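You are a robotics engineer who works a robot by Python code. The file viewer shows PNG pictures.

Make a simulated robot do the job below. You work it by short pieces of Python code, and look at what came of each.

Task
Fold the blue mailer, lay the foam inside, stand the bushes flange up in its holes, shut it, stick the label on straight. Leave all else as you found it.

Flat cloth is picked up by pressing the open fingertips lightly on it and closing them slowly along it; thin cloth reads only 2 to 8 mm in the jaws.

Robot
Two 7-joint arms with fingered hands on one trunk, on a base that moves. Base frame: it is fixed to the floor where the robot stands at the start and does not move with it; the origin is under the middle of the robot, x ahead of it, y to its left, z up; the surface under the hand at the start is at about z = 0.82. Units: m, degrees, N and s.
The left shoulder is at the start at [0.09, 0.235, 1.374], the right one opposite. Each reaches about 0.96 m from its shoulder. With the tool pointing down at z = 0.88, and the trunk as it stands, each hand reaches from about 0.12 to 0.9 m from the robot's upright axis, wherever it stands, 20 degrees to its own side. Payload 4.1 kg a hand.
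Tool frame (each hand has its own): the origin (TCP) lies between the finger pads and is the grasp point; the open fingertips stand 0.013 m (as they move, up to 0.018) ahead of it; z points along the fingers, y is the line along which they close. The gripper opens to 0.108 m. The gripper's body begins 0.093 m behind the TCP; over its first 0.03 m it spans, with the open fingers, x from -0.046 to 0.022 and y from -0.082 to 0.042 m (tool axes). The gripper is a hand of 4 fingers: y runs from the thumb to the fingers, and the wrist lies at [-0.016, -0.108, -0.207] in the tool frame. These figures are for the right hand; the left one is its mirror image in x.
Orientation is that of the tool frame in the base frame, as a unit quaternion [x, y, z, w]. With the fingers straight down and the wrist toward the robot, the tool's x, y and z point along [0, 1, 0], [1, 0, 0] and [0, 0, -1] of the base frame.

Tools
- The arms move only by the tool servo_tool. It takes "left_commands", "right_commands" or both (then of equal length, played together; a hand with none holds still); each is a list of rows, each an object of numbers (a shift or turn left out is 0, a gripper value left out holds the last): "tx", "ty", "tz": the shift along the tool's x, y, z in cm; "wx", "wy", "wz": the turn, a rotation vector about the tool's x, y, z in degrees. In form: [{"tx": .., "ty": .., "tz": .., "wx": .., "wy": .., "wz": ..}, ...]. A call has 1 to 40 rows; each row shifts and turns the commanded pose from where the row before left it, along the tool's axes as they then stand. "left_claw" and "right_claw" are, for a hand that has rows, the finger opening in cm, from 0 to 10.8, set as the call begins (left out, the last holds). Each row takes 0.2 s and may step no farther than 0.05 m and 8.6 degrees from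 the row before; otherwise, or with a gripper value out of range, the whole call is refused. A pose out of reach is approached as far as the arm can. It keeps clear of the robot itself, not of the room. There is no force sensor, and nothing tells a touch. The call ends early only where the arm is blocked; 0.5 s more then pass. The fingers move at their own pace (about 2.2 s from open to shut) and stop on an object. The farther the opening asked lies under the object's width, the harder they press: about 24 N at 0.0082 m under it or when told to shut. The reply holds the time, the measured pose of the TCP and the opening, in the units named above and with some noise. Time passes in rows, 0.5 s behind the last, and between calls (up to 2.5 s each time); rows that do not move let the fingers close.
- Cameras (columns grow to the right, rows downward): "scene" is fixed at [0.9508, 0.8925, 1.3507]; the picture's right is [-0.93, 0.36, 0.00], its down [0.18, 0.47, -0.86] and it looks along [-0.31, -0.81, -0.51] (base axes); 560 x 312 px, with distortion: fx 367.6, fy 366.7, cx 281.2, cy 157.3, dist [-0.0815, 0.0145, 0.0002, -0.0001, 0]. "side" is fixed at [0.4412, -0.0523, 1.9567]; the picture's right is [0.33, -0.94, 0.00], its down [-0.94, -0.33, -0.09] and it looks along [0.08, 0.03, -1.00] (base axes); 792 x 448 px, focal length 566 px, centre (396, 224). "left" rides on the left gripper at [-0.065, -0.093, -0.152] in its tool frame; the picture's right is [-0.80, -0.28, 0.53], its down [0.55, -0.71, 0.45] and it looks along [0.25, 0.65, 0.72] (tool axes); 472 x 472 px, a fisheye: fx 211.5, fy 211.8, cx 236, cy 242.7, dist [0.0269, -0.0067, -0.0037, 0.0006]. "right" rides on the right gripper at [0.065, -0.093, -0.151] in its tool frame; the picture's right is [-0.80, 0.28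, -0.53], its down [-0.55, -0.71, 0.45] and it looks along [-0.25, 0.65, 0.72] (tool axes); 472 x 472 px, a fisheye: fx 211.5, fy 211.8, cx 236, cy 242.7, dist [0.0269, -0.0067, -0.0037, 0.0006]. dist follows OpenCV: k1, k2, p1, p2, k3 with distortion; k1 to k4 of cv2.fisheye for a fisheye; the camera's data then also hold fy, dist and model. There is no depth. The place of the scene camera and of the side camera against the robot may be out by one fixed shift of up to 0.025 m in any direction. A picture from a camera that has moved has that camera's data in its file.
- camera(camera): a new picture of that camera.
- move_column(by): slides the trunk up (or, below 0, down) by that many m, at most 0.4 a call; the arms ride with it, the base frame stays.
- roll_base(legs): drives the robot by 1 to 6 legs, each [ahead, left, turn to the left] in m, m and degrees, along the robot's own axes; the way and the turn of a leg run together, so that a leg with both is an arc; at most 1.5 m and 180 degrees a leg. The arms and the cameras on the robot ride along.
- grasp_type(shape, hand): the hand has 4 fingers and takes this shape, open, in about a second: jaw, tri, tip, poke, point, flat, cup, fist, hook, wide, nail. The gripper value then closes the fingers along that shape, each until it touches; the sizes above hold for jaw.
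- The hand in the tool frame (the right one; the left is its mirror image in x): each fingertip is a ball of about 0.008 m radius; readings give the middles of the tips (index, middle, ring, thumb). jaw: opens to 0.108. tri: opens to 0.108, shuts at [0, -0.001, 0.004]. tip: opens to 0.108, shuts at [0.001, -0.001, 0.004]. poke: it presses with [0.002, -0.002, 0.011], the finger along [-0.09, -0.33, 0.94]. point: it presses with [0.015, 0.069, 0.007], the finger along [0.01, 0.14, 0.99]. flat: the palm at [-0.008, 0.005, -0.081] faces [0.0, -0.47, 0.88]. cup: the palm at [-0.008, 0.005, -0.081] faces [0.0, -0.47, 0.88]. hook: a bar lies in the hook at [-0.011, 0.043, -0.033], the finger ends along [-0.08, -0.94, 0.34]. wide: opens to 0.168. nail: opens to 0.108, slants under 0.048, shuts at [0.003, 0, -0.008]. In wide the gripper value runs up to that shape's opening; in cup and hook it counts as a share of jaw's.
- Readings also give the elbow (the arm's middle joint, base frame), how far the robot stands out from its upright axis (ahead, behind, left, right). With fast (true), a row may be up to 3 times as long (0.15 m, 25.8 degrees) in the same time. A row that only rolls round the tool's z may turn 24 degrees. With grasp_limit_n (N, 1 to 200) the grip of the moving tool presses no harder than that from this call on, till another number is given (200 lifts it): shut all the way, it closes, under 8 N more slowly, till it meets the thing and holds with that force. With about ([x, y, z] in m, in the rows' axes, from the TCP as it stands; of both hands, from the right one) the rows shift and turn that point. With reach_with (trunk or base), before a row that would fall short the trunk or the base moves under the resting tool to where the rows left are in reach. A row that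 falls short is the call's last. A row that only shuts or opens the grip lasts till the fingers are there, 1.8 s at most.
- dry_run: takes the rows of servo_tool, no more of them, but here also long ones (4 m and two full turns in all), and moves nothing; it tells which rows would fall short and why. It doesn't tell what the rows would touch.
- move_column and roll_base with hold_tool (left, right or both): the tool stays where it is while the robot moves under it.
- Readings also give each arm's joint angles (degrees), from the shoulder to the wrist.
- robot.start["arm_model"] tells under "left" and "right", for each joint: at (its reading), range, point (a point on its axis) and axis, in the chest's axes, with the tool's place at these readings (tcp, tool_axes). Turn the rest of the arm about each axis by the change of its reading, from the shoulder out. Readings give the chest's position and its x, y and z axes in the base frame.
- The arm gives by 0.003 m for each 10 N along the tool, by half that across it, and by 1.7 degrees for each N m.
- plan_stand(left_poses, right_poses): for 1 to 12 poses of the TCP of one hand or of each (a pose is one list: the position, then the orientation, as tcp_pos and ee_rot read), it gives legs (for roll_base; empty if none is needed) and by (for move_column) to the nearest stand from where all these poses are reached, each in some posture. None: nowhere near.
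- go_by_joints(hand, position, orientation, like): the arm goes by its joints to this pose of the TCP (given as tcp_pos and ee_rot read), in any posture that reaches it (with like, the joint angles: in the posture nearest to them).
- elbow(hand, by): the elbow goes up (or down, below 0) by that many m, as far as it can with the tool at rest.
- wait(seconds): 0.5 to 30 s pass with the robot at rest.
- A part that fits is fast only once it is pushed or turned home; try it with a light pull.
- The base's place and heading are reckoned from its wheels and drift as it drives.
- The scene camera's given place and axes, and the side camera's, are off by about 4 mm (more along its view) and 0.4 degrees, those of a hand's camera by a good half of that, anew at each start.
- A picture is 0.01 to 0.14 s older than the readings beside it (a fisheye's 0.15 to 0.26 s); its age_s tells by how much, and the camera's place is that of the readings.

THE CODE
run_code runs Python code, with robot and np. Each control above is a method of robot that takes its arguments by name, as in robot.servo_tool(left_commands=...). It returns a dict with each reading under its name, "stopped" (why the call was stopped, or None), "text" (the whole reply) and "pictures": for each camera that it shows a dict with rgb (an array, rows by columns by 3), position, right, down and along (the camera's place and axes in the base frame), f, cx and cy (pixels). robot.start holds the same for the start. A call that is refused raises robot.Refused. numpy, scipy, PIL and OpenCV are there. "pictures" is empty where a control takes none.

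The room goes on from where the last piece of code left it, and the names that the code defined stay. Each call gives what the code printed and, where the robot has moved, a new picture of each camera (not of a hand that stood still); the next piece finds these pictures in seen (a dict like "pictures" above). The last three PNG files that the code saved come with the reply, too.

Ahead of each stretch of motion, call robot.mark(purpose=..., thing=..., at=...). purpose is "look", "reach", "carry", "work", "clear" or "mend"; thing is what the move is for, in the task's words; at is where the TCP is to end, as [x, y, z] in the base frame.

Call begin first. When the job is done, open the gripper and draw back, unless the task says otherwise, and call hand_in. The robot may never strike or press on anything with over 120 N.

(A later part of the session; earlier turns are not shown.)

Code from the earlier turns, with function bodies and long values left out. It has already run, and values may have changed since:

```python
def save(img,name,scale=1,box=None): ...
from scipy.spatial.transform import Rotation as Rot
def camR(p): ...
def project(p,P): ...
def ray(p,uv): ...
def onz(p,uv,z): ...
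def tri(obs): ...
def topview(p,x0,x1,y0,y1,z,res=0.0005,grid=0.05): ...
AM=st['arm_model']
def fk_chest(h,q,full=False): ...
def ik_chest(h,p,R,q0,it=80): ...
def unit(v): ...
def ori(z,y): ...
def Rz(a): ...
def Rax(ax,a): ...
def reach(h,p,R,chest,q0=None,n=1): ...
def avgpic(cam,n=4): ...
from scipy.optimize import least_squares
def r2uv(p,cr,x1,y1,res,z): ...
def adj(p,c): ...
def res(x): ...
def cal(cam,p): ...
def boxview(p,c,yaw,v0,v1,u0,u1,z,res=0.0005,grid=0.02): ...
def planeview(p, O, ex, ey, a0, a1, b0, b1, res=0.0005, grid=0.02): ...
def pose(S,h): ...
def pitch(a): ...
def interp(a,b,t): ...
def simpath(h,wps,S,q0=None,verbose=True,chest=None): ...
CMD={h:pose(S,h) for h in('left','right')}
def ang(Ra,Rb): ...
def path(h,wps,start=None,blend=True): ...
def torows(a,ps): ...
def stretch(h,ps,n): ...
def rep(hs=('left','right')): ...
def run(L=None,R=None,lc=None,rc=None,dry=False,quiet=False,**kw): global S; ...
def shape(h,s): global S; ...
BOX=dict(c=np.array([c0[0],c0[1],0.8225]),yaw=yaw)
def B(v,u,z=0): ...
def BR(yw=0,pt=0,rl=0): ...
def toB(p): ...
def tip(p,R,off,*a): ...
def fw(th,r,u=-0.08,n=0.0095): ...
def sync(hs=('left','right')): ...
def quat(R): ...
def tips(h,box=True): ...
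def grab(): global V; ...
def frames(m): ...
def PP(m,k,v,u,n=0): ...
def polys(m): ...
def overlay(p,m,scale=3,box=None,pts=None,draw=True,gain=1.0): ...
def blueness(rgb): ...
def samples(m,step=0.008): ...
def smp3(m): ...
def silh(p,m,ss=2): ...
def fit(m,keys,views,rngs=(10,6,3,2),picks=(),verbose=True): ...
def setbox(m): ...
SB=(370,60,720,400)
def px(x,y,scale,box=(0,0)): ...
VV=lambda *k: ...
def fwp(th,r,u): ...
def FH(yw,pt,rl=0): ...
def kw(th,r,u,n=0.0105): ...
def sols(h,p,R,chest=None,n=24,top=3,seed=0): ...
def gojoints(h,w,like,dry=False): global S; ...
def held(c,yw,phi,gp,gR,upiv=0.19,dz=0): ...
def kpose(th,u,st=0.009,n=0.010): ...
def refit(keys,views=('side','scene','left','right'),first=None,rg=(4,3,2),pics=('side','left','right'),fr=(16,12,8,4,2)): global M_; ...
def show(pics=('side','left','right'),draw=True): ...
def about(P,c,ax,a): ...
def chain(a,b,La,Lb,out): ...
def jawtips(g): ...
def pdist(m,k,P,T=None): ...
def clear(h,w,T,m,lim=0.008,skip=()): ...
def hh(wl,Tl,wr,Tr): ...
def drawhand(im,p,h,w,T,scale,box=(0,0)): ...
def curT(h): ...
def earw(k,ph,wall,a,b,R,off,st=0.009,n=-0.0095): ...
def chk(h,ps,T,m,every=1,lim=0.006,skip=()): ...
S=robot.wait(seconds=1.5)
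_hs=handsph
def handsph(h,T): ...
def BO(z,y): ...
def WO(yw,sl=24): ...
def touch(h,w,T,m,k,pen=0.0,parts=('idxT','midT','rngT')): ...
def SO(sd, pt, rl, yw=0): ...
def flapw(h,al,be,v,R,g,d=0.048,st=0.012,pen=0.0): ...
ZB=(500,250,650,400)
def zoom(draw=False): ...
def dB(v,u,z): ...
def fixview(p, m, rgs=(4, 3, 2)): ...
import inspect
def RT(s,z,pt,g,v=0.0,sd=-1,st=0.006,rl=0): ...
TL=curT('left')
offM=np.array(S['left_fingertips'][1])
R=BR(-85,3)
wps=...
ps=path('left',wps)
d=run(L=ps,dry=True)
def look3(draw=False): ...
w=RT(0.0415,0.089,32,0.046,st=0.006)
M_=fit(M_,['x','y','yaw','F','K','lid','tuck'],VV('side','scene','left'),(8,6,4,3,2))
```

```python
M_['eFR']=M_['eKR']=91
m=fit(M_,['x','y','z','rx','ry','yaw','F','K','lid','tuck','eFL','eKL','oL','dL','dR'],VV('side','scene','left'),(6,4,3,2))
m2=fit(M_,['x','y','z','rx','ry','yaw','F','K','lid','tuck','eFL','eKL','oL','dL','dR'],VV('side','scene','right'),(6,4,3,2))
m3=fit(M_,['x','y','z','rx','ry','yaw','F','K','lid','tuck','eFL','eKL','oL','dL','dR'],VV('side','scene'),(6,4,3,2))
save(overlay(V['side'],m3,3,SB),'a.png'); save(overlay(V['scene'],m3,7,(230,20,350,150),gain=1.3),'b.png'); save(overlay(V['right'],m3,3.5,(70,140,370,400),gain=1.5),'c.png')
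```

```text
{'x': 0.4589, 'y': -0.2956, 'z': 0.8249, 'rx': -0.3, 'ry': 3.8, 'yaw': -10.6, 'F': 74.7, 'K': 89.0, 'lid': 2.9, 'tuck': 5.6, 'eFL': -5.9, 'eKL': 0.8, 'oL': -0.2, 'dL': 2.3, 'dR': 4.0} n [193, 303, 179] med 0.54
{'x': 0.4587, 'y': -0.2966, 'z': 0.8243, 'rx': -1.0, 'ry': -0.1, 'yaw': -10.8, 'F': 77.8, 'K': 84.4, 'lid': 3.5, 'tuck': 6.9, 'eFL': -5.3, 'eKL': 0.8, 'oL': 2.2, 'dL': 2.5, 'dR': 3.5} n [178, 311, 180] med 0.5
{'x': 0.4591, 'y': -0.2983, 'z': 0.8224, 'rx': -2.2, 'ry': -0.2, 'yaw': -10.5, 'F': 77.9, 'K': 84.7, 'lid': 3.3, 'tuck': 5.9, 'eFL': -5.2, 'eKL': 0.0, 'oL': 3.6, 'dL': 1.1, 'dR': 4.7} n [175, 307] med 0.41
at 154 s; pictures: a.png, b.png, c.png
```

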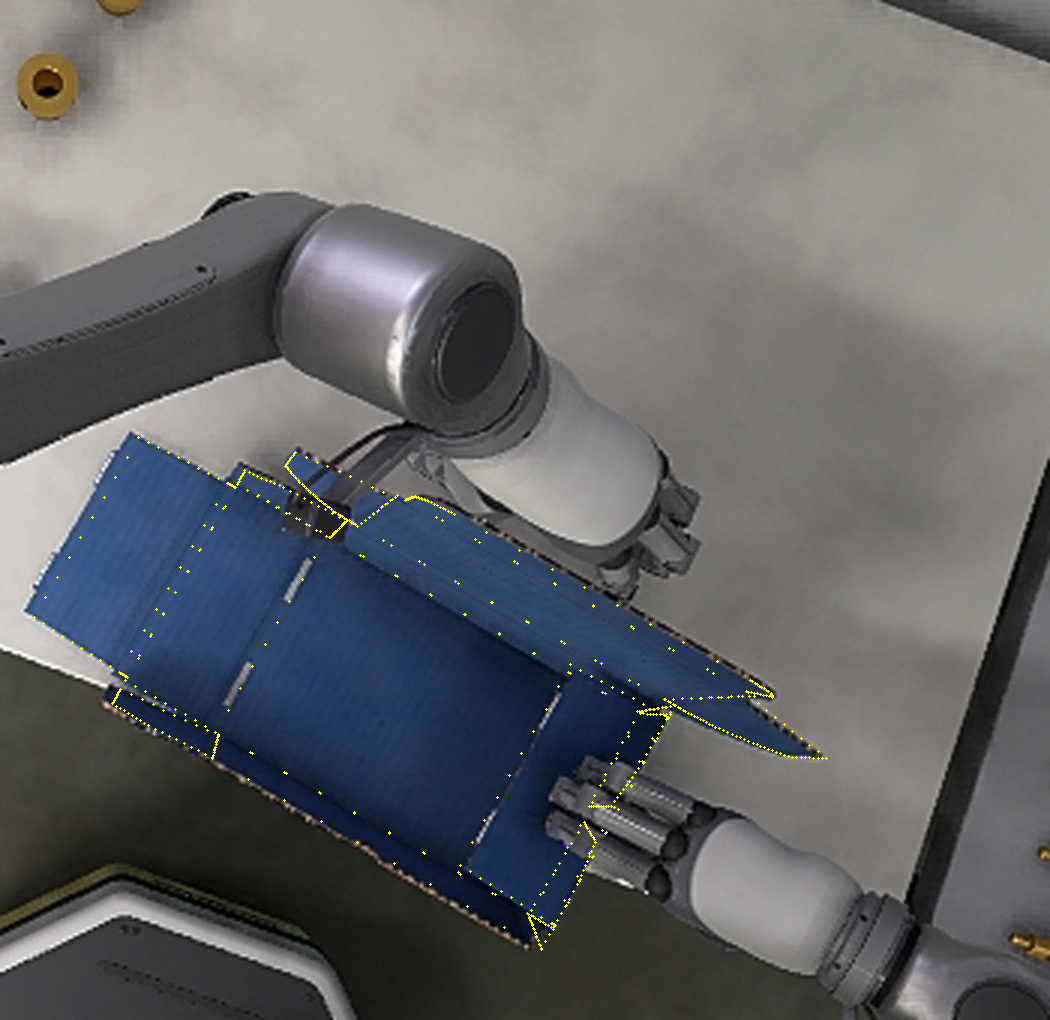

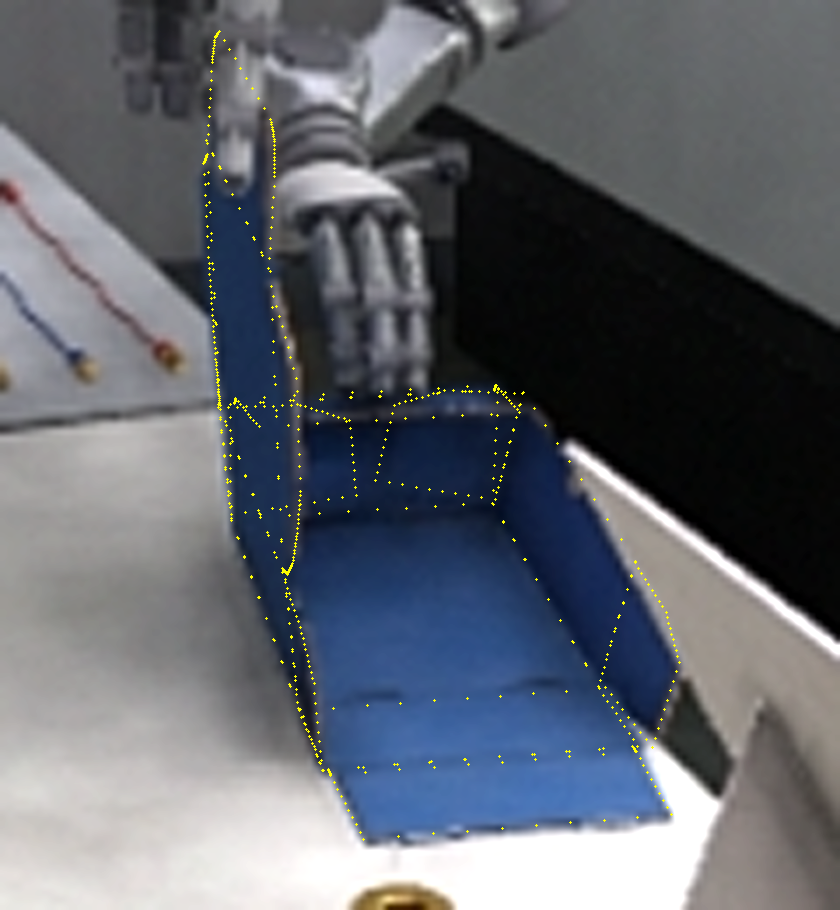

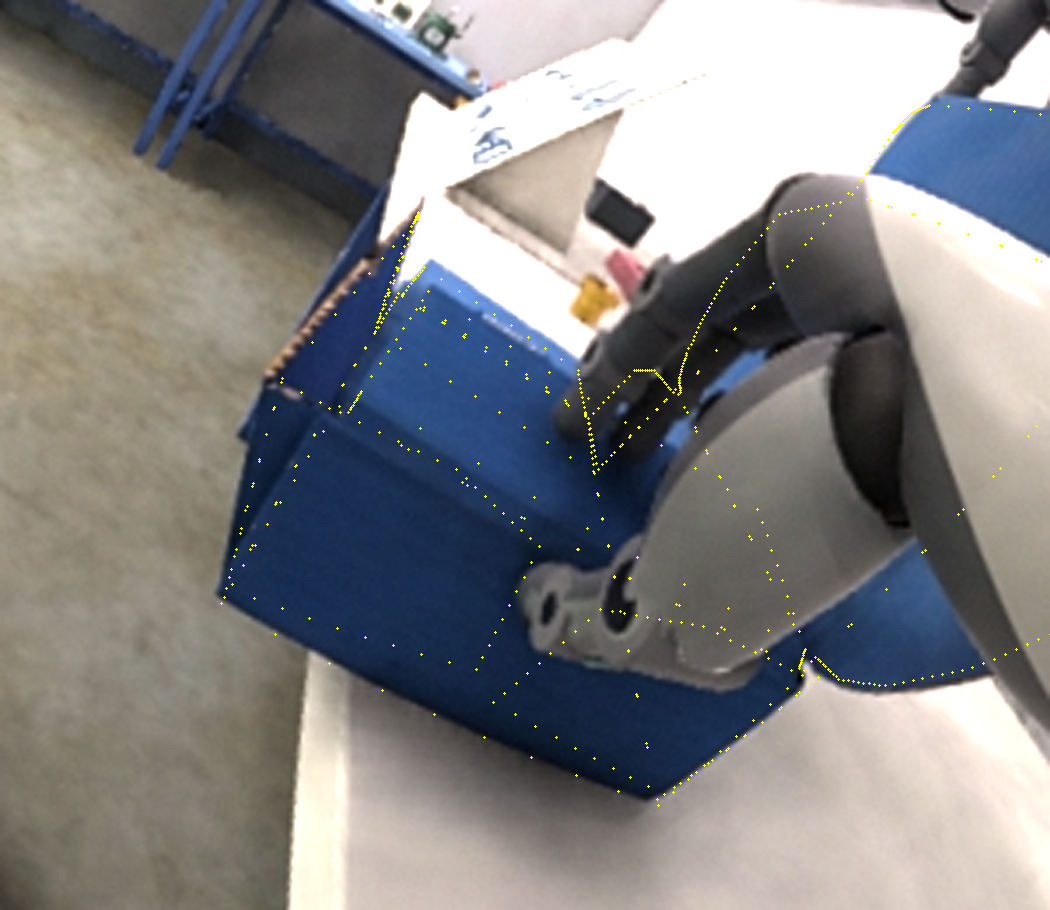

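```python
M_=dict(m2); M_.update(x=0.459,y=-0.2965,z=0.8225,rx=0,ry=0,yaw=-10.7,oL=0); setbox(M_)
wl=tip(B(0.104,0.0,0.263),BR(-85,3),offM,0.004)
wps=[RT(0.043,0.076,25,0.042),RT(0.045,0.061,16,0.042),RT(0.044,0.050,10,0.042)]
pr=path('right',wps); pl=path('left',[wl]); run(L=pl,R=pr,dry=True)
robot.mark(purpose='work',thing='mailer right inner wall',at=pr[-1][0].tolist())
run(L=pl,R=pr,rc=4.2); print(tips('right')); grab()
M_['tR']=60;M_['iR']=70; M_['oR']=90
M_=fit(M_,['x','y','yaw','F','K','lid','tuck'],VV('side','scene'),(6,4,3,2)); look3()
```

```text
every row is in reach
left fingertips at the last pose, as now bent (base frame): [[0.543, -0.313, 1.086], [0.561, -0.315, 1.086], [0.579, -0.318, 1.09], [0.571, -0.194, 1.082]]
right fingertips at the last pose, as now bent (base frame): [[0.425, -0.369, 0.874], [0.443, -0.369, 0.875], [0.459, -0.375, 0.878], [0.425, -0.42, 0.867]]
left tcp [ 0.5567 -0.2532  1.0882] err mm [-1.   0.   0.7] deg 0.1 gap 0.1043 q [103, 51, -116, 88, -17, 42, 97] elbow [0.37 0.1  1.4 ]
right tcp [ 0.429  -0.3955  0.8894] err mm [-0.7  2.4 17. ] deg 2.3 gap 0.0426 q [46, 61, -70, 106, -78, 30, 131] elbow [ 0.25 -0.83  1.15]
[[-0.0188 -0.0742  0.067 ]
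 [-0.0012 -0.0748  0.0679]
 [ 0.0168 -0.0744  0.072 ]
 [-0.0085 -0.1303  0.0572]]
{'x': 0.4603, 'y': -0.2911, 'yaw': -10.7, 'F': 78.7, 'K': 85.8, 'lid': 4.2, 'tuck': 6.0} n [174, 310] med 0.45
at 157 s; pictures: scene, right, left, side, a.png, b.png, c.png
```

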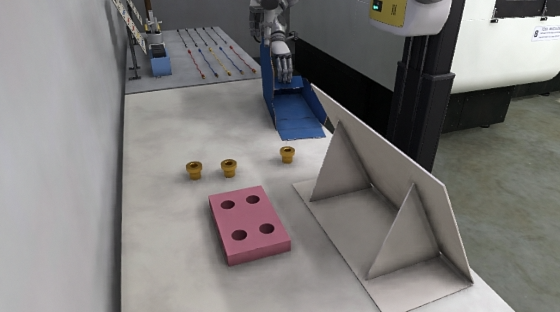

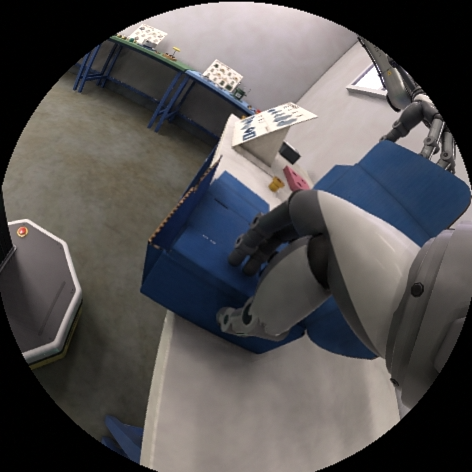

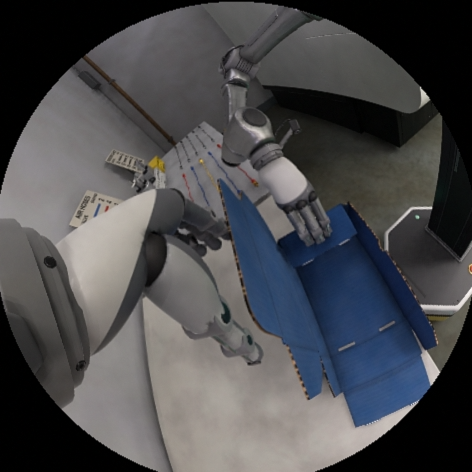

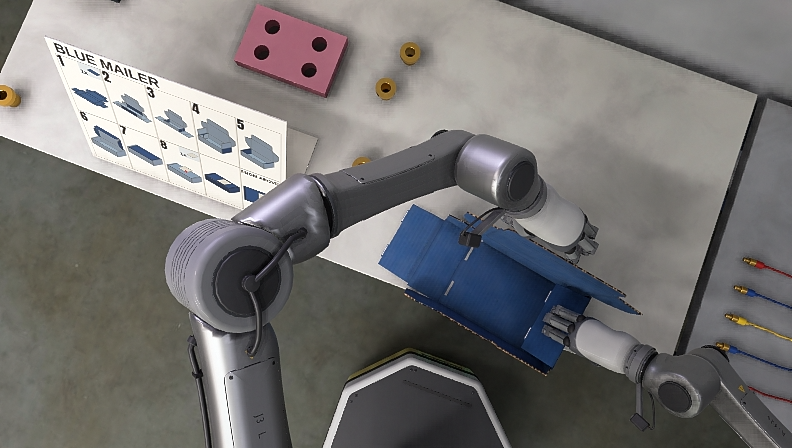

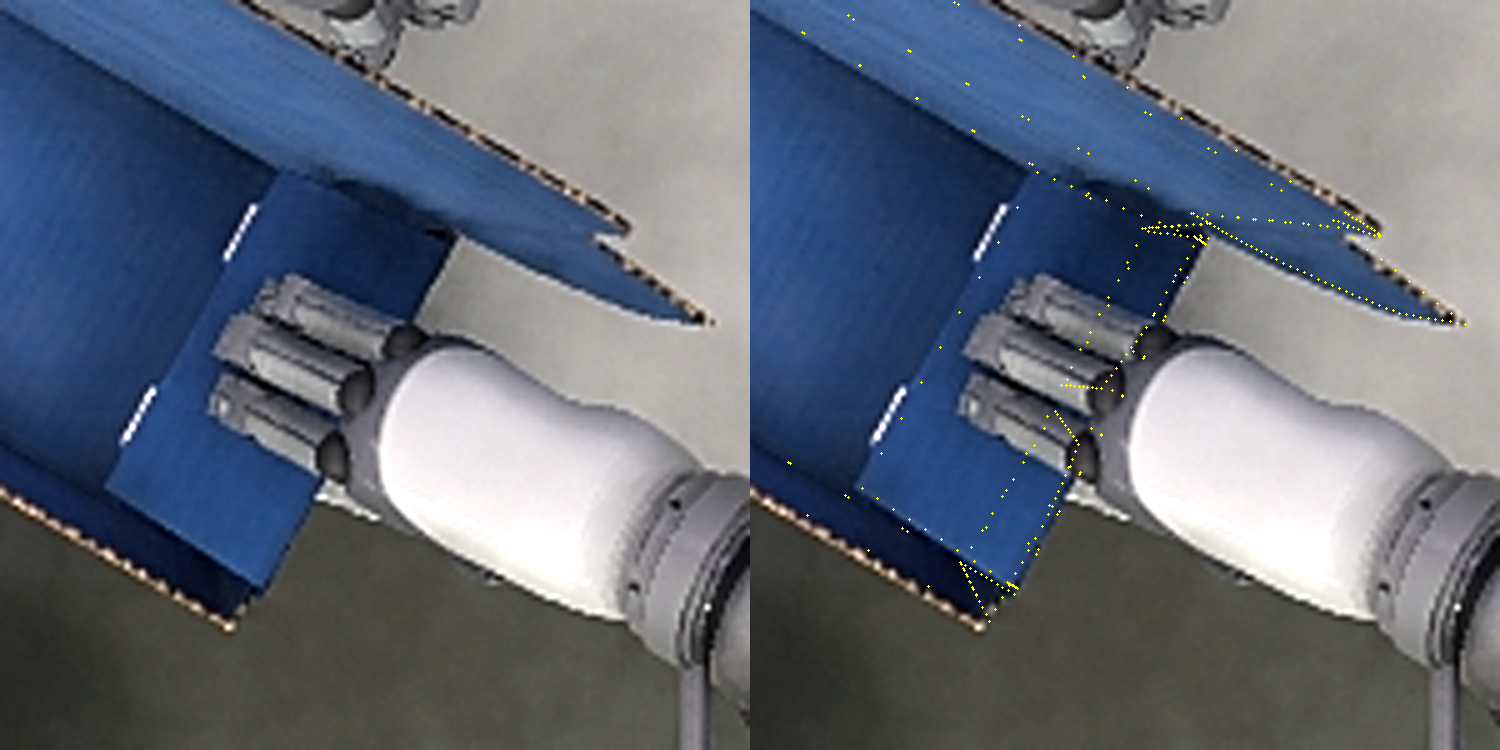

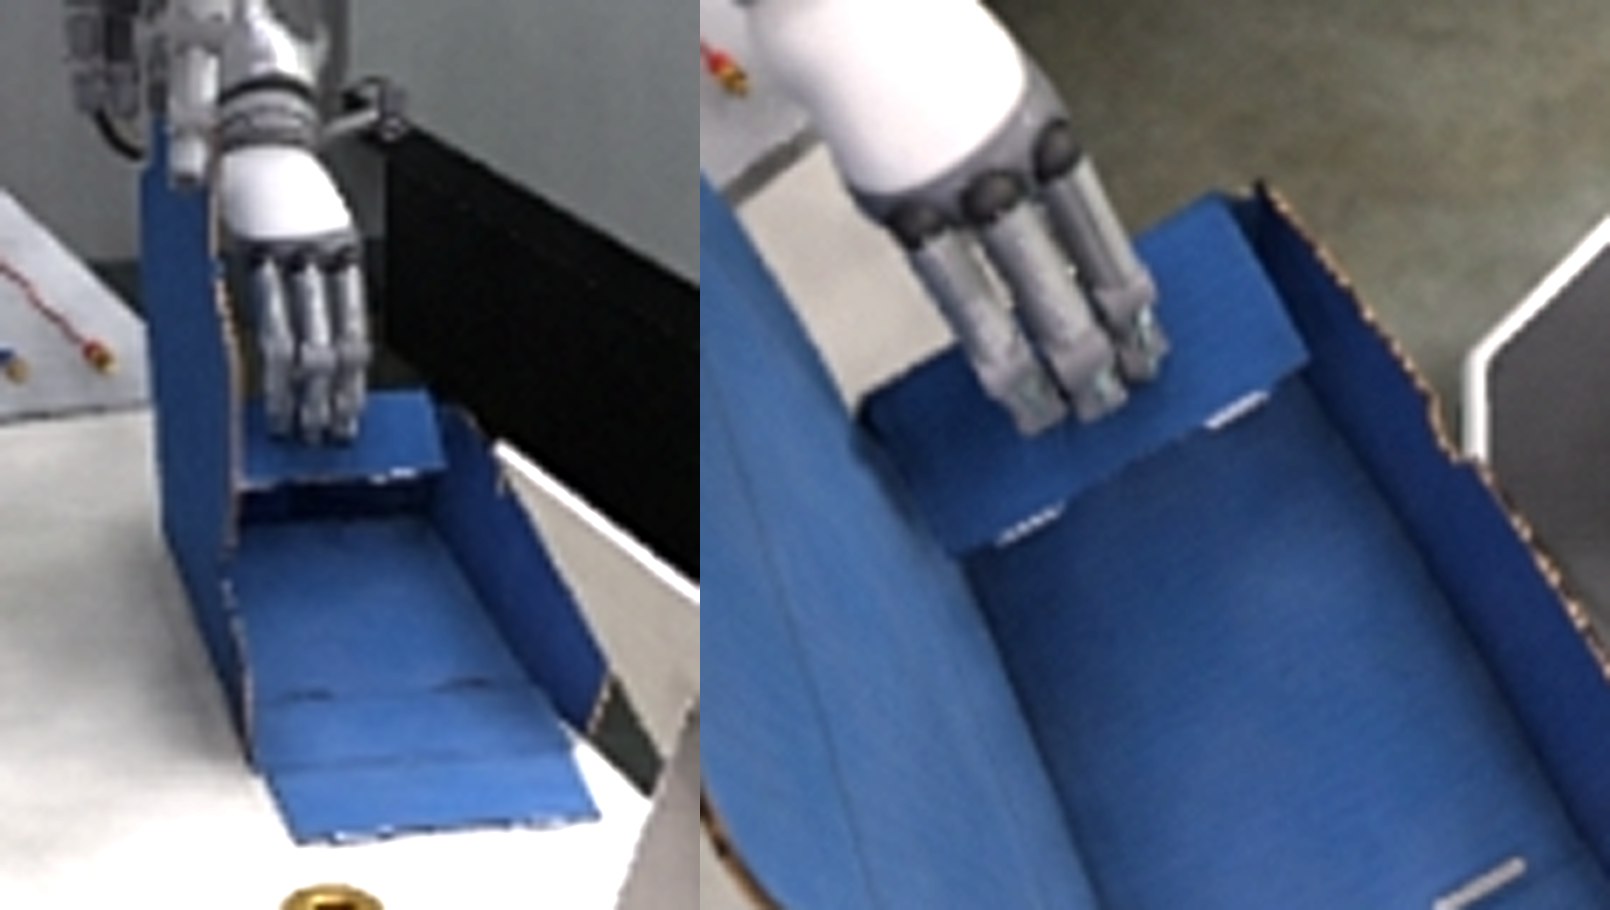

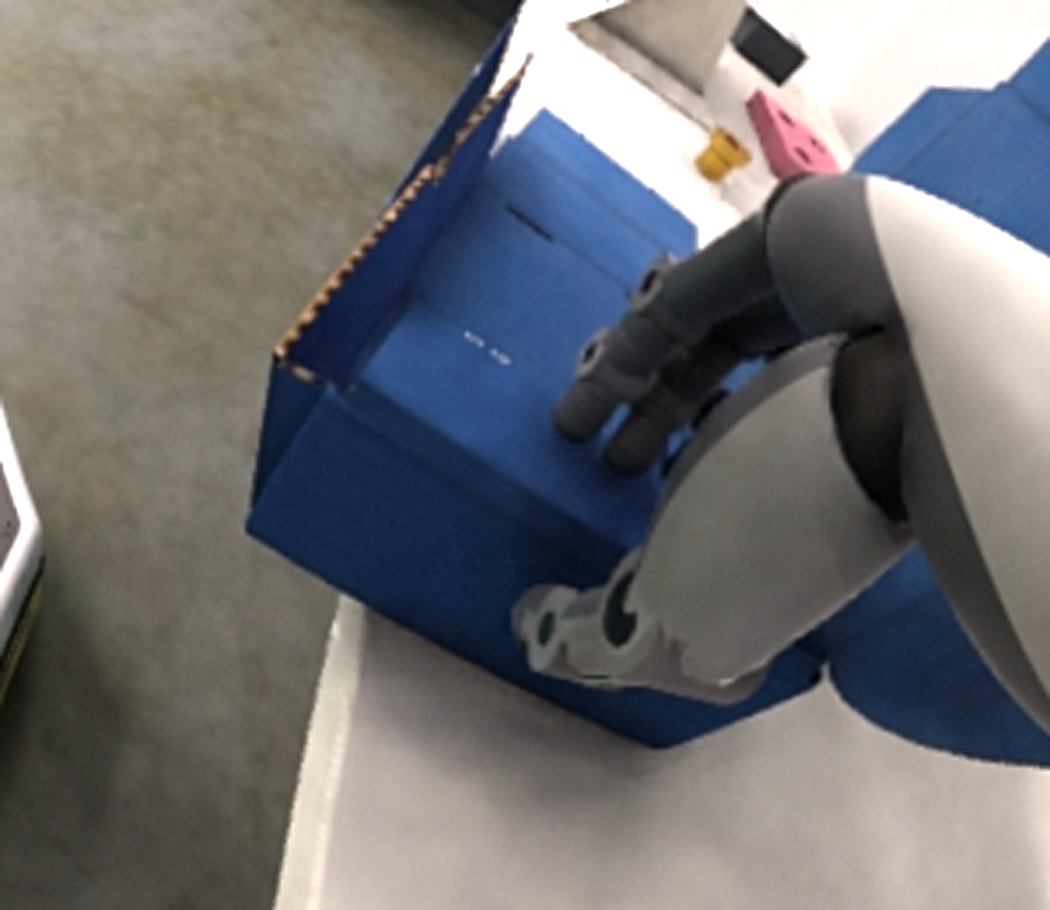

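```python
setbox(M_); print(tips('right'))
A={c:avgpic(c) for c in ('right','left','side','scene')}
save(overlay(A['right'],M_,11,(130,205,230,305),draw=False,gain=1.9),'a.png')
save(overlay(A['left'],M_,11,(270,190,370,280),draw=False,gain=1.7),'b.png')
save(overlay(A['side'],M_,11,(510,280,610,385),draw=False,gain=1.9),'c.png')
```

```text
[[-0.0191 -0.0798  0.067 ]
 [-0.0015 -0.0804  0.0679]
 [ 0.0165 -0.0799  0.072 ]
 [-0.0088 -0.1359  0.0572]]
at 157 s; pictures: a.png, b.png, c.png
```

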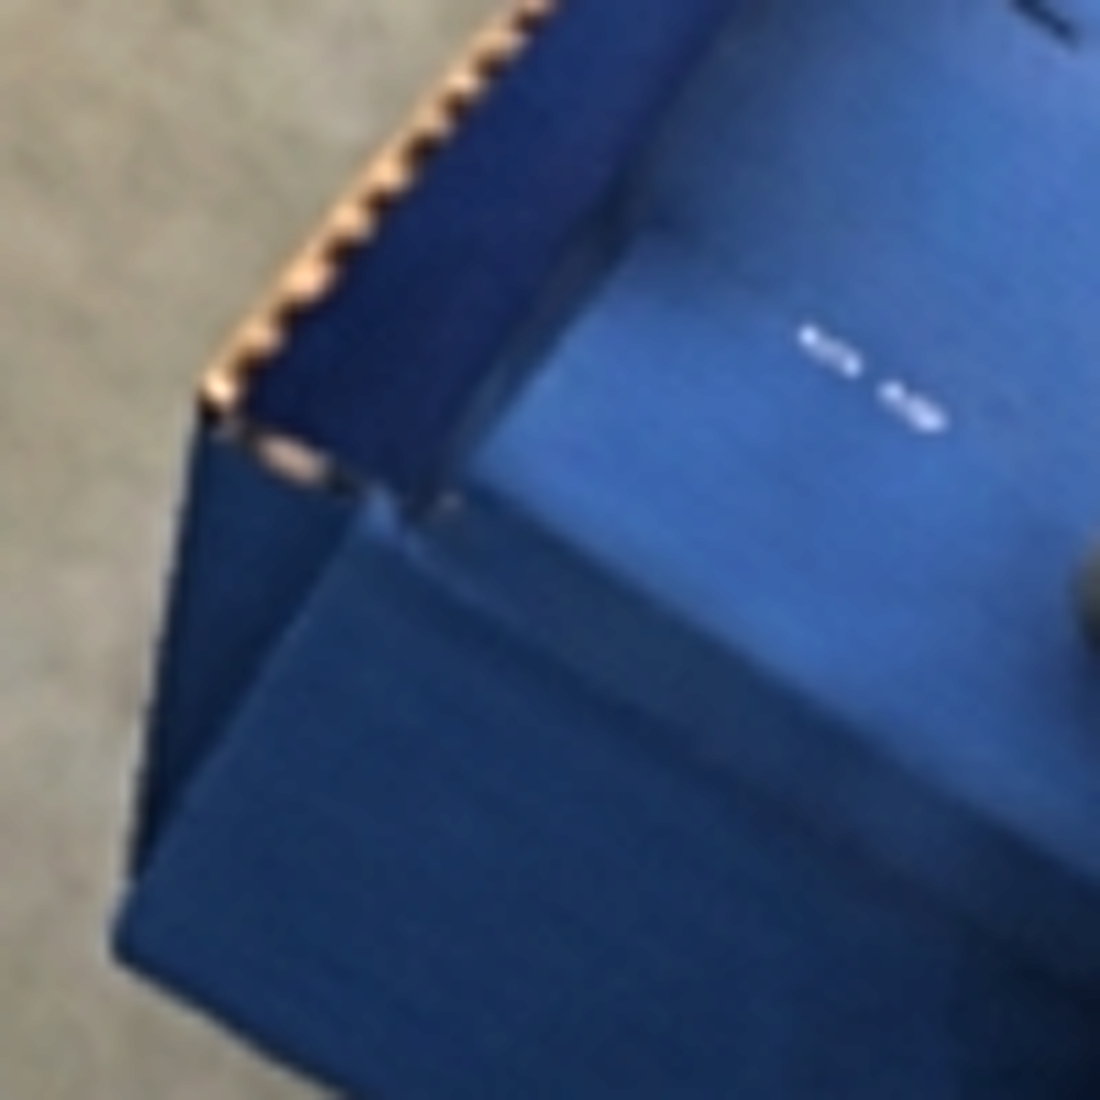

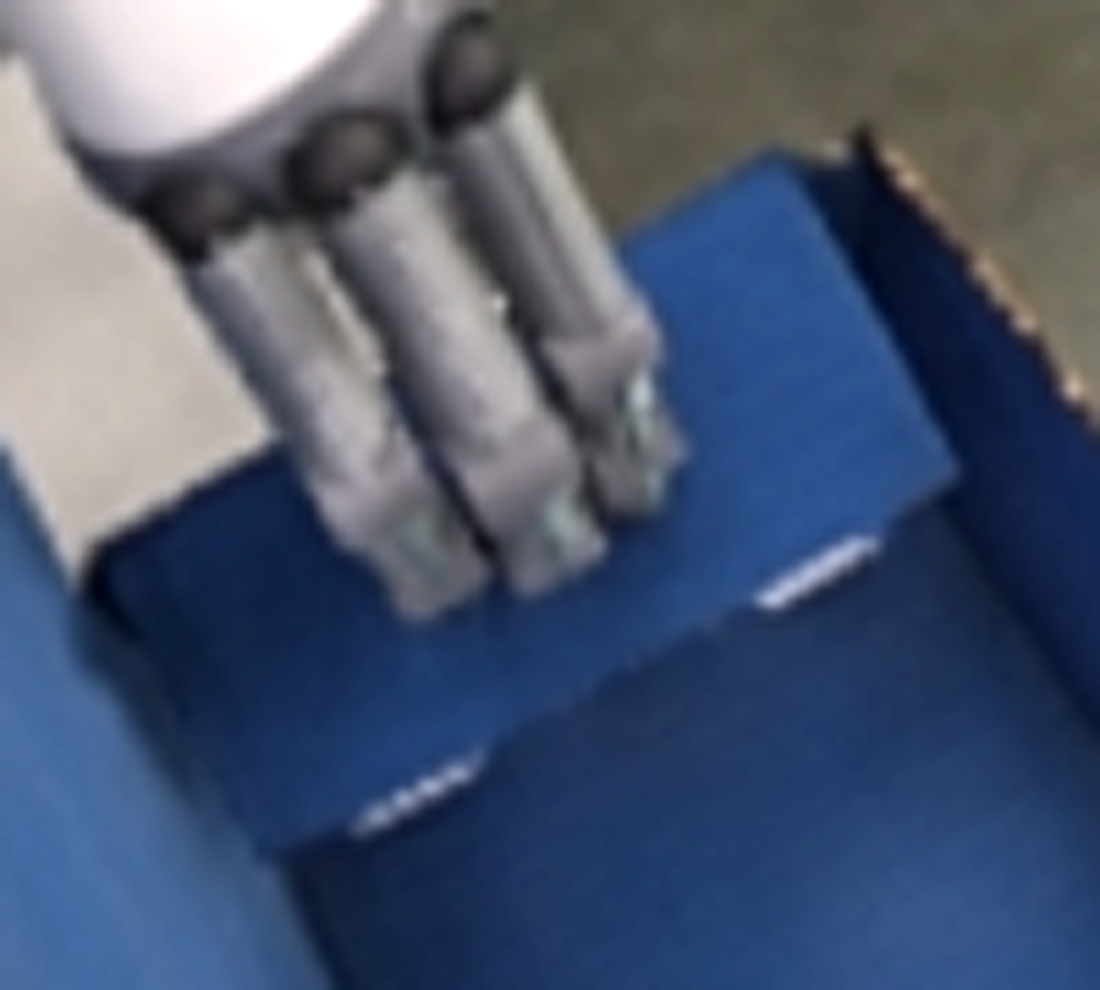

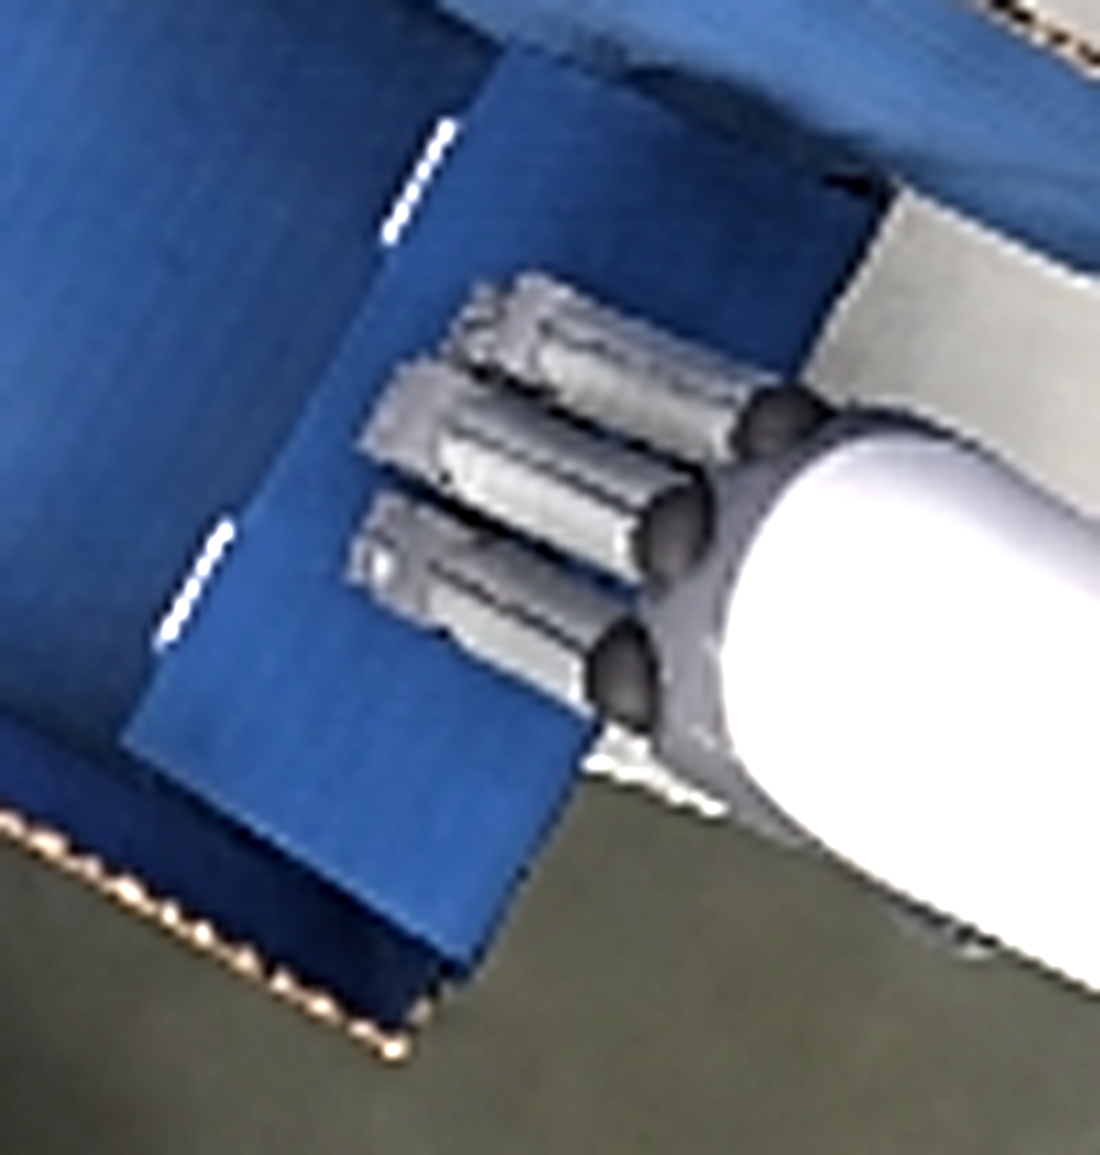

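```python
M_.update(tR=28,iR=87,oR=90,eFR=91,eKR=91); setbox(M_)
def RP(v,s,z,psi,pt,rl,g,k=1):
    return tip(B(v,-(0.12-s),z),BR(psi,pt,rl),jawtips(g)[k])
def seq(keys,n,g0,g1,k=1,rate=0.0098,lead=0.0):
    # keys: list of (v,s,z,psi,pt,rl) at evenly spaced times; the gap runs from g0 to g1 at the fingers' own pace
    K=np.array(keys,float); out=[]; gs=[]
    for i in range(1,n+1):
        t=i/n*(len(K)-1); j=min(int(t),len(K)-2); a=K[j]+(K[j+1]-K[j])*(t-j)
        g=g0+np.sign(g1-g0)*min(abs(g1-g0),rate*(i+lead)); out.append(RP(*a,g,k)); gs.append(g)
    return out,gs
c0=toB(CMD['right'][0]+CMD['right'][1]@jawtips(0.042)[1]); print(c0)
keys=[(c0[0],c0[1]+0.12,c0[2],90,10,0),(0,0.040,0.072,72,13,0),(0,0.040,0.078,50,14,-3),(0,0.040,0.078,30,14,-6),(0,0.040,0.078,14,14,-8)]
pr,gs=seq(keys,14,0.042,0.096)
m=dict(M_); m.update(tR=38,iR=54)
for i,(w,g) in enumerate(zip(pr,gs)):
    T=jawtips(g); print(i,round(g,3),np.round(toB(w[0]+w[1]@T[3]),3),clear('right',w,T,m,0.006),hh(CMD['left'],TL,w,T))
d=run(R=pr,dry=True)
simpath('right',[pr[4],pr[9],pr[-1],RP(0,0.040,0.052,14,0,-25,0.072)],S)
print(AM['right']['range'])
```

```text
[-0.00030752 -0.08155549  0.05      ]
0 0.052 [-0.015 -0.146  0.045] ['iR:idxT -7'] idxT-palm 144
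1 0.062 [-0.022 -0.154  0.048] ['iR:idxT -10'] idxT-palm 147
2 0.071 [-0.03  -0.16   0.051] ['iR:rngT -9'] idxT-palm 151
3 0.081 [-0.04  -0.166  0.052] ['iR:idxT -9'] idxT-rng 154
4 0.091 [-0.053 -0.17   0.051] ['iR:idxT -7'] idxT-rng 156
5 0.096 [-0.064 -0.168  0.051] ['iR:idxT -6'] idxT-rng 157
6 0.096 [-0.073 -0.16   0.052] ['iR:idxT -4'] idxT-mid 157
7 0.096 [-0.081 -0.152  0.052] ['iR:idxT -5'] idxT-mid 157
8 0.096 [-0.088 -0.144  0.052] ['iR:idxT -5'] idxT-mid 156
9 0.096 [-0.094 -0.135  0.052] ['iR:idxT -5'] idxT-mid 156
10 0.096 [-0.098 -0.126  0.052] ['F:thbT 2', 'eFR:thbT 2', 'iR:idxT -5'] idxT-mid 156
11 0.096 [-0.102 -0.118  0.052] ['F:thbT 3', 'eFR:thbT 3', 'iR:idxT -5'] idxT-mid 156
12 0.096 [-0.104 -0.11   0.052] ['F:thbT 6', 'iR:idxT -6'] idxT-mid 155
13 0.096 [-0.106 -0.102  0.052] ['iR:idxT -6'] idxT-mid 155
every row is in reach
right fingertips at the last pose, as now bent (base frame): [[0.416, -0.353, 0.893], [0.42, -0.371, 0.895], [0.417, -0.387, 0.902], [0.361, -0.366, 0.882]]
right [ 0.405 -0.405  0.889] [  10.   42.  -22.  122. -126.   57.  168.] err 0.0001 elbow [ 0.11 -0.78  0.98] wrist [ 0.32 -0.53  1.07]
right [ 0.391 -0.381  0.891] [  -8.    9.   -7.  135. -160.   75.  168.] err 0.0337 elbow [-0.01 -0.59  0.88] wrist [ 0.25 -0.47  1.06]
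right [ 0.39  -0.362  0.89 ] [ -16.    1.   -1.  136. -160.   69.  168.] err 0.1130 elbow [-0.06 -0.54  0.89] wrist [ 0.23 -0.49  1.05]
right [ 0.401 -0.362  0.875] [   0.   12.   -2.  132. -160.   92.  168.] err 0.1784 elbow [ 0.05 -0.61  0.89] wrist [ 0.3  -0.5   1.09]
[[-66.0, 170.0], [-23.0, 147.0], [-147.0, 147.0], [2.0, 144.0], [-164.0, 164.0], [-115.0, 115.0], [-172.0, 172.0]]
at 157 s; pictures: scene, side
```

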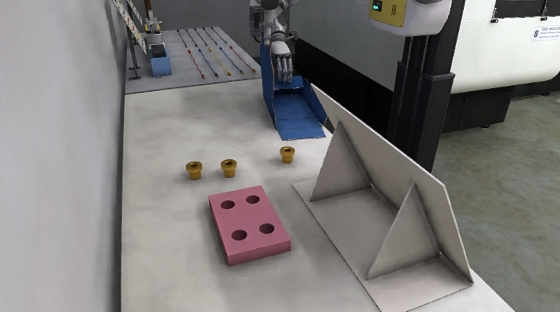

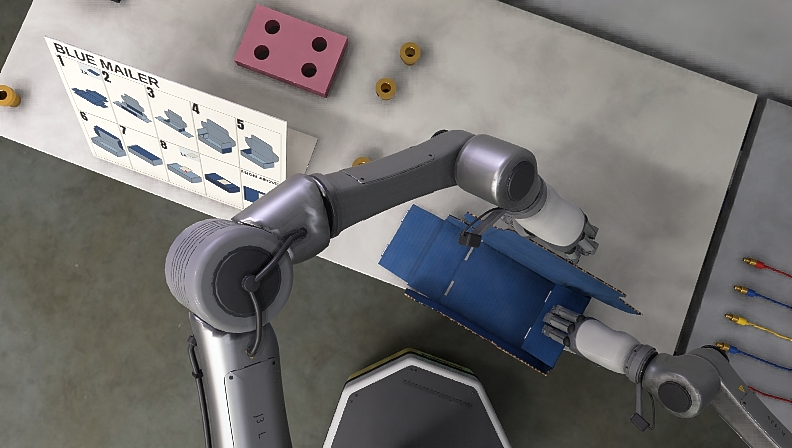

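```python
for a in [(0,0.04,0.078,50,14,-3,0.09),(0,0.04,0.078,30,14,-6,0.096),(0,0.04,0.078,14,14,-8,0.096),(0,0.04,0.078,18,14,0,0.096),(0,0.04,0.052,18,0,0,0.072),(0,0.04,0.052,18,0,-20,0.072)]:
    w=RP(*a); print(a,sols('right',w[0],w[1],top=4))
print(d.keys())
```

```text
(0, 0.04, 0.078, 50, 14, -3, 0.09) ([(10.840654162783949, [28, 56, -48, 133, -153, 55, -142], [0.19, -0.82, 1.08]), (10.308056499638298, [29, 56, -50, 133, -154, 55, -141], [0.2, -0.82, 1.08]), (9.456100283952964, [59, 61, -110, 135, -19, -53, 95], [0.28, -0.81, 1.19]), (9.21639812532004, [57, 61, -107, 135, -18, -53, 92], [0.28, -0.81, 1.18])], 18)
(0, 0.04, 0.078, 30, 14, -6, 0.096) ([(9.595276933733487, [-15, -11, -33, 134, -21, -75, -7], [-0.05, -0.44, 0.89]), (8.424651587413194, [2, 20, -50, 136, -19, -81, 33], [0.05, -0.64, 0.9]), (7.732618557468442, [11, 31, -60, 136, -18, -84, 49], [0.11, -0.7, 0.93]), (7.21950638407742, [19, 37, -69, 137, -17, -85, 60], [0.15, -0.73, 0.96])], 16)
(0, 0.04, 0.078, 14, 14, -8, 0.096) ([(16.21160084784742, [0, 7, -52, 128, -37, -90, 38], [0.04, -0.56, 0.88]), (14.178207060501677, [14, 21, -65, 130, -29, -100, 57], [0.13, -0.63, 0.91]), (11.023404132127652, [21, 26, -72, 131, -25, -104, 67], [0.17, -0.66, 0.93]), (10.011286000572255, [83, 27, -106, 131, -154, 103, -56], [0.42, -0.58, 1.24])], 21)
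(0, 0.04, 0.078, 18, 14, 0, 0.096) ([(11.0170145538807, [-4, 9, -47, 133, -27, -82, 33], [0.01, -0.57, 0.88]), (9.692329138984604, [9, 24, -59, 134, -23, -88, 55], [0.09, -0.66, 0.91]), (8.604323913839409, [20, 33, -70, 135, -19, -92, 71], [0.16, -0.71, 0.95]), (8.094920172195003, [25, 37, -76, 136, -18, -93, 78], [0.19, -0.72, 0.98])], 17)
(0, 0.04, 0.052, 18, 0, 0, 0.072) ([(16.7728622189032, [82, 41, -101, 127, -147, 77, -69], [0.4, -0.66, 1.26]), (16.564641532327187, [78, 42, -97, 127, -147, 78, -72], [0.39, -0.67, 1.25]), (16.14905905695018, [-1, -7, -34, 128, -20, -96, 16], [0.04, -0.47, 0.88]), (13.050383609246296, [59, 44, -76, 128, -151, 87, -91], [0.34, -0.72, 1.15])], 17)
(0, 0.04, 0.052, 18, 0, -20, 0.072) ([(25.72540566313893, [97, 21, -114, 118, -132, 83, -64], [0.42, -0.51, 1.32]), (25.50304762703709, [95, 22, -112, 118, -133, 85, -66], [0.42, -0.52, 1.31]), (25.431611891708556, [94, 23, -111, 119, -133, 86, -67], [0.42, -0.53, 1.3]), (16.318406328026477, [2, -7, -44, 119, -39, -98, 14], [0.05, -0.46, 0.89])], 21)
dict_keys(['stopped', 'text', 'every row is in reach', 'right fingertips at the last pose, as now bent (base frame)', 'pictures'])
at 157 s; pictures: none, as the robot has not moved
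```

```python
def follow(h,ps,q0=None,wl=0.15,chest=None):
    q=np.array(S[h+'_joint angles'] if q0 is None else q0,float); ch=np.array(S['chest position'] if chest is None else chest); CR=np.array(S['chest axes']).T
    rg=np.array(AM[h]['range']); mid=rg.mean(1); half=(rg[:,1]-rg[:,0])/2; out=[]
    for w in ps:
        p=CR.T@(w[0]-ch); R=CR.T@w[1]; qa=q.copy()
        def rs(x):
            T,A=fk_chest(h,x); return np.concatenate([(T-p)*1e3,np.degrees(Rot.from_matrix(A@R.T).as_rotvec())*3,(x-qa)*0.05,wl*10*np.abs((x-mid)/half)**4])
        s=least_squares(rs,q,bounds=(rg[:,0]+3,rg[:,1]-3)); q=s.x; out.append((np.round(q).astype(int).tolist(),round(float(np.abs(q-qa).max())),round(float(np.linalg.norm(s.fun[:6])),1)))
    return out
for rl in (-8,8,20):
    keys=[(c0[0],c0[1]+0.12,c0[2],90,10,0),(0,0.040,0.072,72,13,0),(0,0.040,0.078,52,14,rl*.4),(0,0.040,0.078,33,14,rl*.8),(0,0.040,0.078,18,14,rl)]
    pr,gs=seq(keys,14,0.042,0.096); print(rl)
    for o in follow('right',pr): print('  ',o)
```

```text
-8
   ([46, 62, -73, 107, -83, 26, 140], 9, 0.1)
   ([46, 64, -72, 110, -92, 24, 153], 13, 0.1)
   ([41, 64, -64, 113, -105, 27, 167], 14, 0.1)
   ([23, 55, -40, 117, -116, 42, 169], 24, 0.2)
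   ([11, 45, -25, 121, -125, 55, 169], 15, 0.1)
   ([5, 35, -17, 126, -134, 63, 169], 10, 0.1)
   ([1, 26, -12, 129, -143, 70, 168], 9, 0.1)
   ([-3, 17, -9, 132, -151, 74, 166], 9, 0.1)
   ([-7, 8, -8, 135, -160, 77, 163], 9, 0.1)
   ([-8, 8, -8, 135, -161, 76, 165], 2, 13.5)
   ([-20, -20, 3, 135, -161, 70, 134], 31, 23.7)
   ([-23, -20, 1, 135, -161, 66, 136], 5, 32.6)
   ([-25, -20, -1, 134, -161, 61, 138], 5, 41.7)
   ([-28, -20, -2, 134, -161, 56, 139], 5, 51.0)
8
   ([46, 62, -73, 107, -83, 26, 140], 9, 0.1)
   ([46, 64, -72, 110, -92, 24, 153], 13, 0.1)
   ([41, 64, -64, 113, -105, 27, 167], 14, 0.1)
   ([24, 56, -42, 117, -114, 41, 169], 22, 0.2)
   ([13, 47, -27, 120, -121, 53, 169], 15, 0.1)
   ([6, 37, -18, 123, -128, 61, 169], 9, 0.1)
   ([2, 28, -12, 126, -135, 68, 169], 9, 0.0)
   ([-1, 20, -8, 128, -141, 73, 168], 8, 0.0)
   ([-4, 12, -4, 130, -147, 76, 167], 8, 0.0)
   ([-7, 5, -3, 133, -153, 78, 165], 8, 0.0)
   ([-10, -2, -2, 134, -159, 79, 164], 6, 0.1)
   ([-10, -1, -4, 135, -161, 77, 169], 5, 4.2)
   ([-15, -12, 1, 135, -161, 75, 158], 12, 12.7)
   ([-20, -20, 3, 135, -161, 71, 151], 8, 19.5)
20
   ([46, 62, -73, 107, -83, 26, 140], 9, 0.1)
   ([46, 64, -72, 110, -92, 24, 153], 13, 0.1)
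   ([41, 64, -64, 113, -105, 27, 167], 14, 0.1)
   ([25, 57, -43, 116, -113, 40, 169], 21, 0.2)
   ([14, 48, -29, 118, -118, 51, 169], 15, 0.1)
   ([7, 39, -19, 121, -123, 59, 169], 10, 0.1)
   ([3, 30, -12, 123, -128, 66, 169], 9, 0.1)
   ([0, 23, -7, 125, -133, 71, 169], 8, 0.0)
   ([-3, 15, -3, 126, -137, 75, 168], 8, 0.0)
   ([-6, 8, 0, 128, -142, 77, 167], 7, 0.0)
   ([-8, 1, 2, 130, -146, 78, 166], 6, 0.0)
   ([-10, -4, 3, 131, -150, 78, 166], 5, 0.0)
   ([-13, -8, 3, 132, -153, 77, 166], 4, 0.0)
   ([-15, -11, 3, 133, -157, 75, 166], 3, 0.1)
at 157 s; pictures: none, as the robot has not moved
```

```python
def WL(yw=0,sl=24): return Rz(BOX['yaw']+yw)@ori([0,-np.cos(np.radians(sl)),-np.sin(np.radians(sl))],[1,0,0])
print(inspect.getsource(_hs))
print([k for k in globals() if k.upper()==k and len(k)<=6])
wE=(B(-0.004,0.225,0.05),WL(0,26),0.04,7.5)
print(sols('left',wE[0],wE[1],top=5)); print(sols('left',B(0,0.075,0.04),WL(0,26),top=5))
R0=CMD['left'][1]
mid=lambda t: interp(CMD['left'],wE[:2],t)[1]
wps=[(CMD['left'][0]+dB(0.025,0.015,0.035),R0,0.03),(B(0.09,0.20,0.305),mid(0.25),0.045),(B(0.01,0.26,0.19),mid(0.65),0.045),wE]
ps=path('left',wps); m=dict(M_); m.update(K=79,lid=2,tuck=2)
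chk('left',ps,TL,m,lim=0.012); print(len(ps))
for o in follow('left',ps): print('  ',o)
d=run(L=ps,dry=True)
```

```text
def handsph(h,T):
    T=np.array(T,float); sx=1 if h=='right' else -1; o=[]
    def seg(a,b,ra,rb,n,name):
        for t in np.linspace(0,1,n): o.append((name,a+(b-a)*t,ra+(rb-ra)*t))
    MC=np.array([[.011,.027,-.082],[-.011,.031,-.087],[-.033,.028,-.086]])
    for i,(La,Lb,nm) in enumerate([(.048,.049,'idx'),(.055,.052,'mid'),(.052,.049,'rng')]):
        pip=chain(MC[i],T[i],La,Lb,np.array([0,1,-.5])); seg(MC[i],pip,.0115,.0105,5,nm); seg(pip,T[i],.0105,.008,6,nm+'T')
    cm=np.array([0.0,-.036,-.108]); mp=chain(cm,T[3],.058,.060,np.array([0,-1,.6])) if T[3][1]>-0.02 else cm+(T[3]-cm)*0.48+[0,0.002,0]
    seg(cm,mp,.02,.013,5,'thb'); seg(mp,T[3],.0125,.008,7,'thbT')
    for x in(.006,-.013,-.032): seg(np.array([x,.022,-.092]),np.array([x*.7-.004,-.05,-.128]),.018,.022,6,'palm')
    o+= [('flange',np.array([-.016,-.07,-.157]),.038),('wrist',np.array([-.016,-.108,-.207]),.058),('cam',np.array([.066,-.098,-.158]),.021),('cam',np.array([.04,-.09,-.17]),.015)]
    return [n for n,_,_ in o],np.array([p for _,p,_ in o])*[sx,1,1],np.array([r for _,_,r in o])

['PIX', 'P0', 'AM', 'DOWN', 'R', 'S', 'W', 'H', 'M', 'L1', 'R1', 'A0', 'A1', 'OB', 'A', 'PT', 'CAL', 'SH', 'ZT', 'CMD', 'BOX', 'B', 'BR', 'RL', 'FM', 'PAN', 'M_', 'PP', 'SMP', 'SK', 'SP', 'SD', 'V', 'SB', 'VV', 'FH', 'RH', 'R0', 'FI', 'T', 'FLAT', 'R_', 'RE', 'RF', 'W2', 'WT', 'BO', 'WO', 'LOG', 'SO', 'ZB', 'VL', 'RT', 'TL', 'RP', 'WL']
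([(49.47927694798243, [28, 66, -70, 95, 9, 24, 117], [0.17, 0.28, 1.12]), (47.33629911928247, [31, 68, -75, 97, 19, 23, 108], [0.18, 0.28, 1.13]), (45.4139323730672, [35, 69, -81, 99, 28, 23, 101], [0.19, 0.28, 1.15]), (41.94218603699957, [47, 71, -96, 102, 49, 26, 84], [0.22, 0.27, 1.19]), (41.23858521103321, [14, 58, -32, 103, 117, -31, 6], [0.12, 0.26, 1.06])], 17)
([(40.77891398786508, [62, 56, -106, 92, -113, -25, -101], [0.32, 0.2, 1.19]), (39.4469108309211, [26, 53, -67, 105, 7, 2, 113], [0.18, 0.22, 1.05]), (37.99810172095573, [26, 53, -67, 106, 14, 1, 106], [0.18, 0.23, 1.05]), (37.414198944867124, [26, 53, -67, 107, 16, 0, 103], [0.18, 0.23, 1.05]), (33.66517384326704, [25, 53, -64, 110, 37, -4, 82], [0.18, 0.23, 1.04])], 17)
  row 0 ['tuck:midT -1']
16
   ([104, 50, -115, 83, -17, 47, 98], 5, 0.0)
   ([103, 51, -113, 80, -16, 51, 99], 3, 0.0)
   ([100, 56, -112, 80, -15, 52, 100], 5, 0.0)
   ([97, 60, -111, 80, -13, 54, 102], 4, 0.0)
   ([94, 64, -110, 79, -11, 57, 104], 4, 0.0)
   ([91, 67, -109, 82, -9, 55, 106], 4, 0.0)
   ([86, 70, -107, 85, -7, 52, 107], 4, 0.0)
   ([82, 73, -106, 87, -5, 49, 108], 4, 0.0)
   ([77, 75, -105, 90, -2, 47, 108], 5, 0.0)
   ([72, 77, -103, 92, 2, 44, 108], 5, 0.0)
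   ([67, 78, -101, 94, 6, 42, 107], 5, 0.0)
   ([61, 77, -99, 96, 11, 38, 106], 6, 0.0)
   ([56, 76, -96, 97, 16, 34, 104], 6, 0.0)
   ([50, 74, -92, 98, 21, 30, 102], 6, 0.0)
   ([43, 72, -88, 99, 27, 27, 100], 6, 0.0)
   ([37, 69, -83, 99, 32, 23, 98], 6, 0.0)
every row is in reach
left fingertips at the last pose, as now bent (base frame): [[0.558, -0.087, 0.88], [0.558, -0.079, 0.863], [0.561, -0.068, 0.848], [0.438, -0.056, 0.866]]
at 157 s; pictures: scene, side
```

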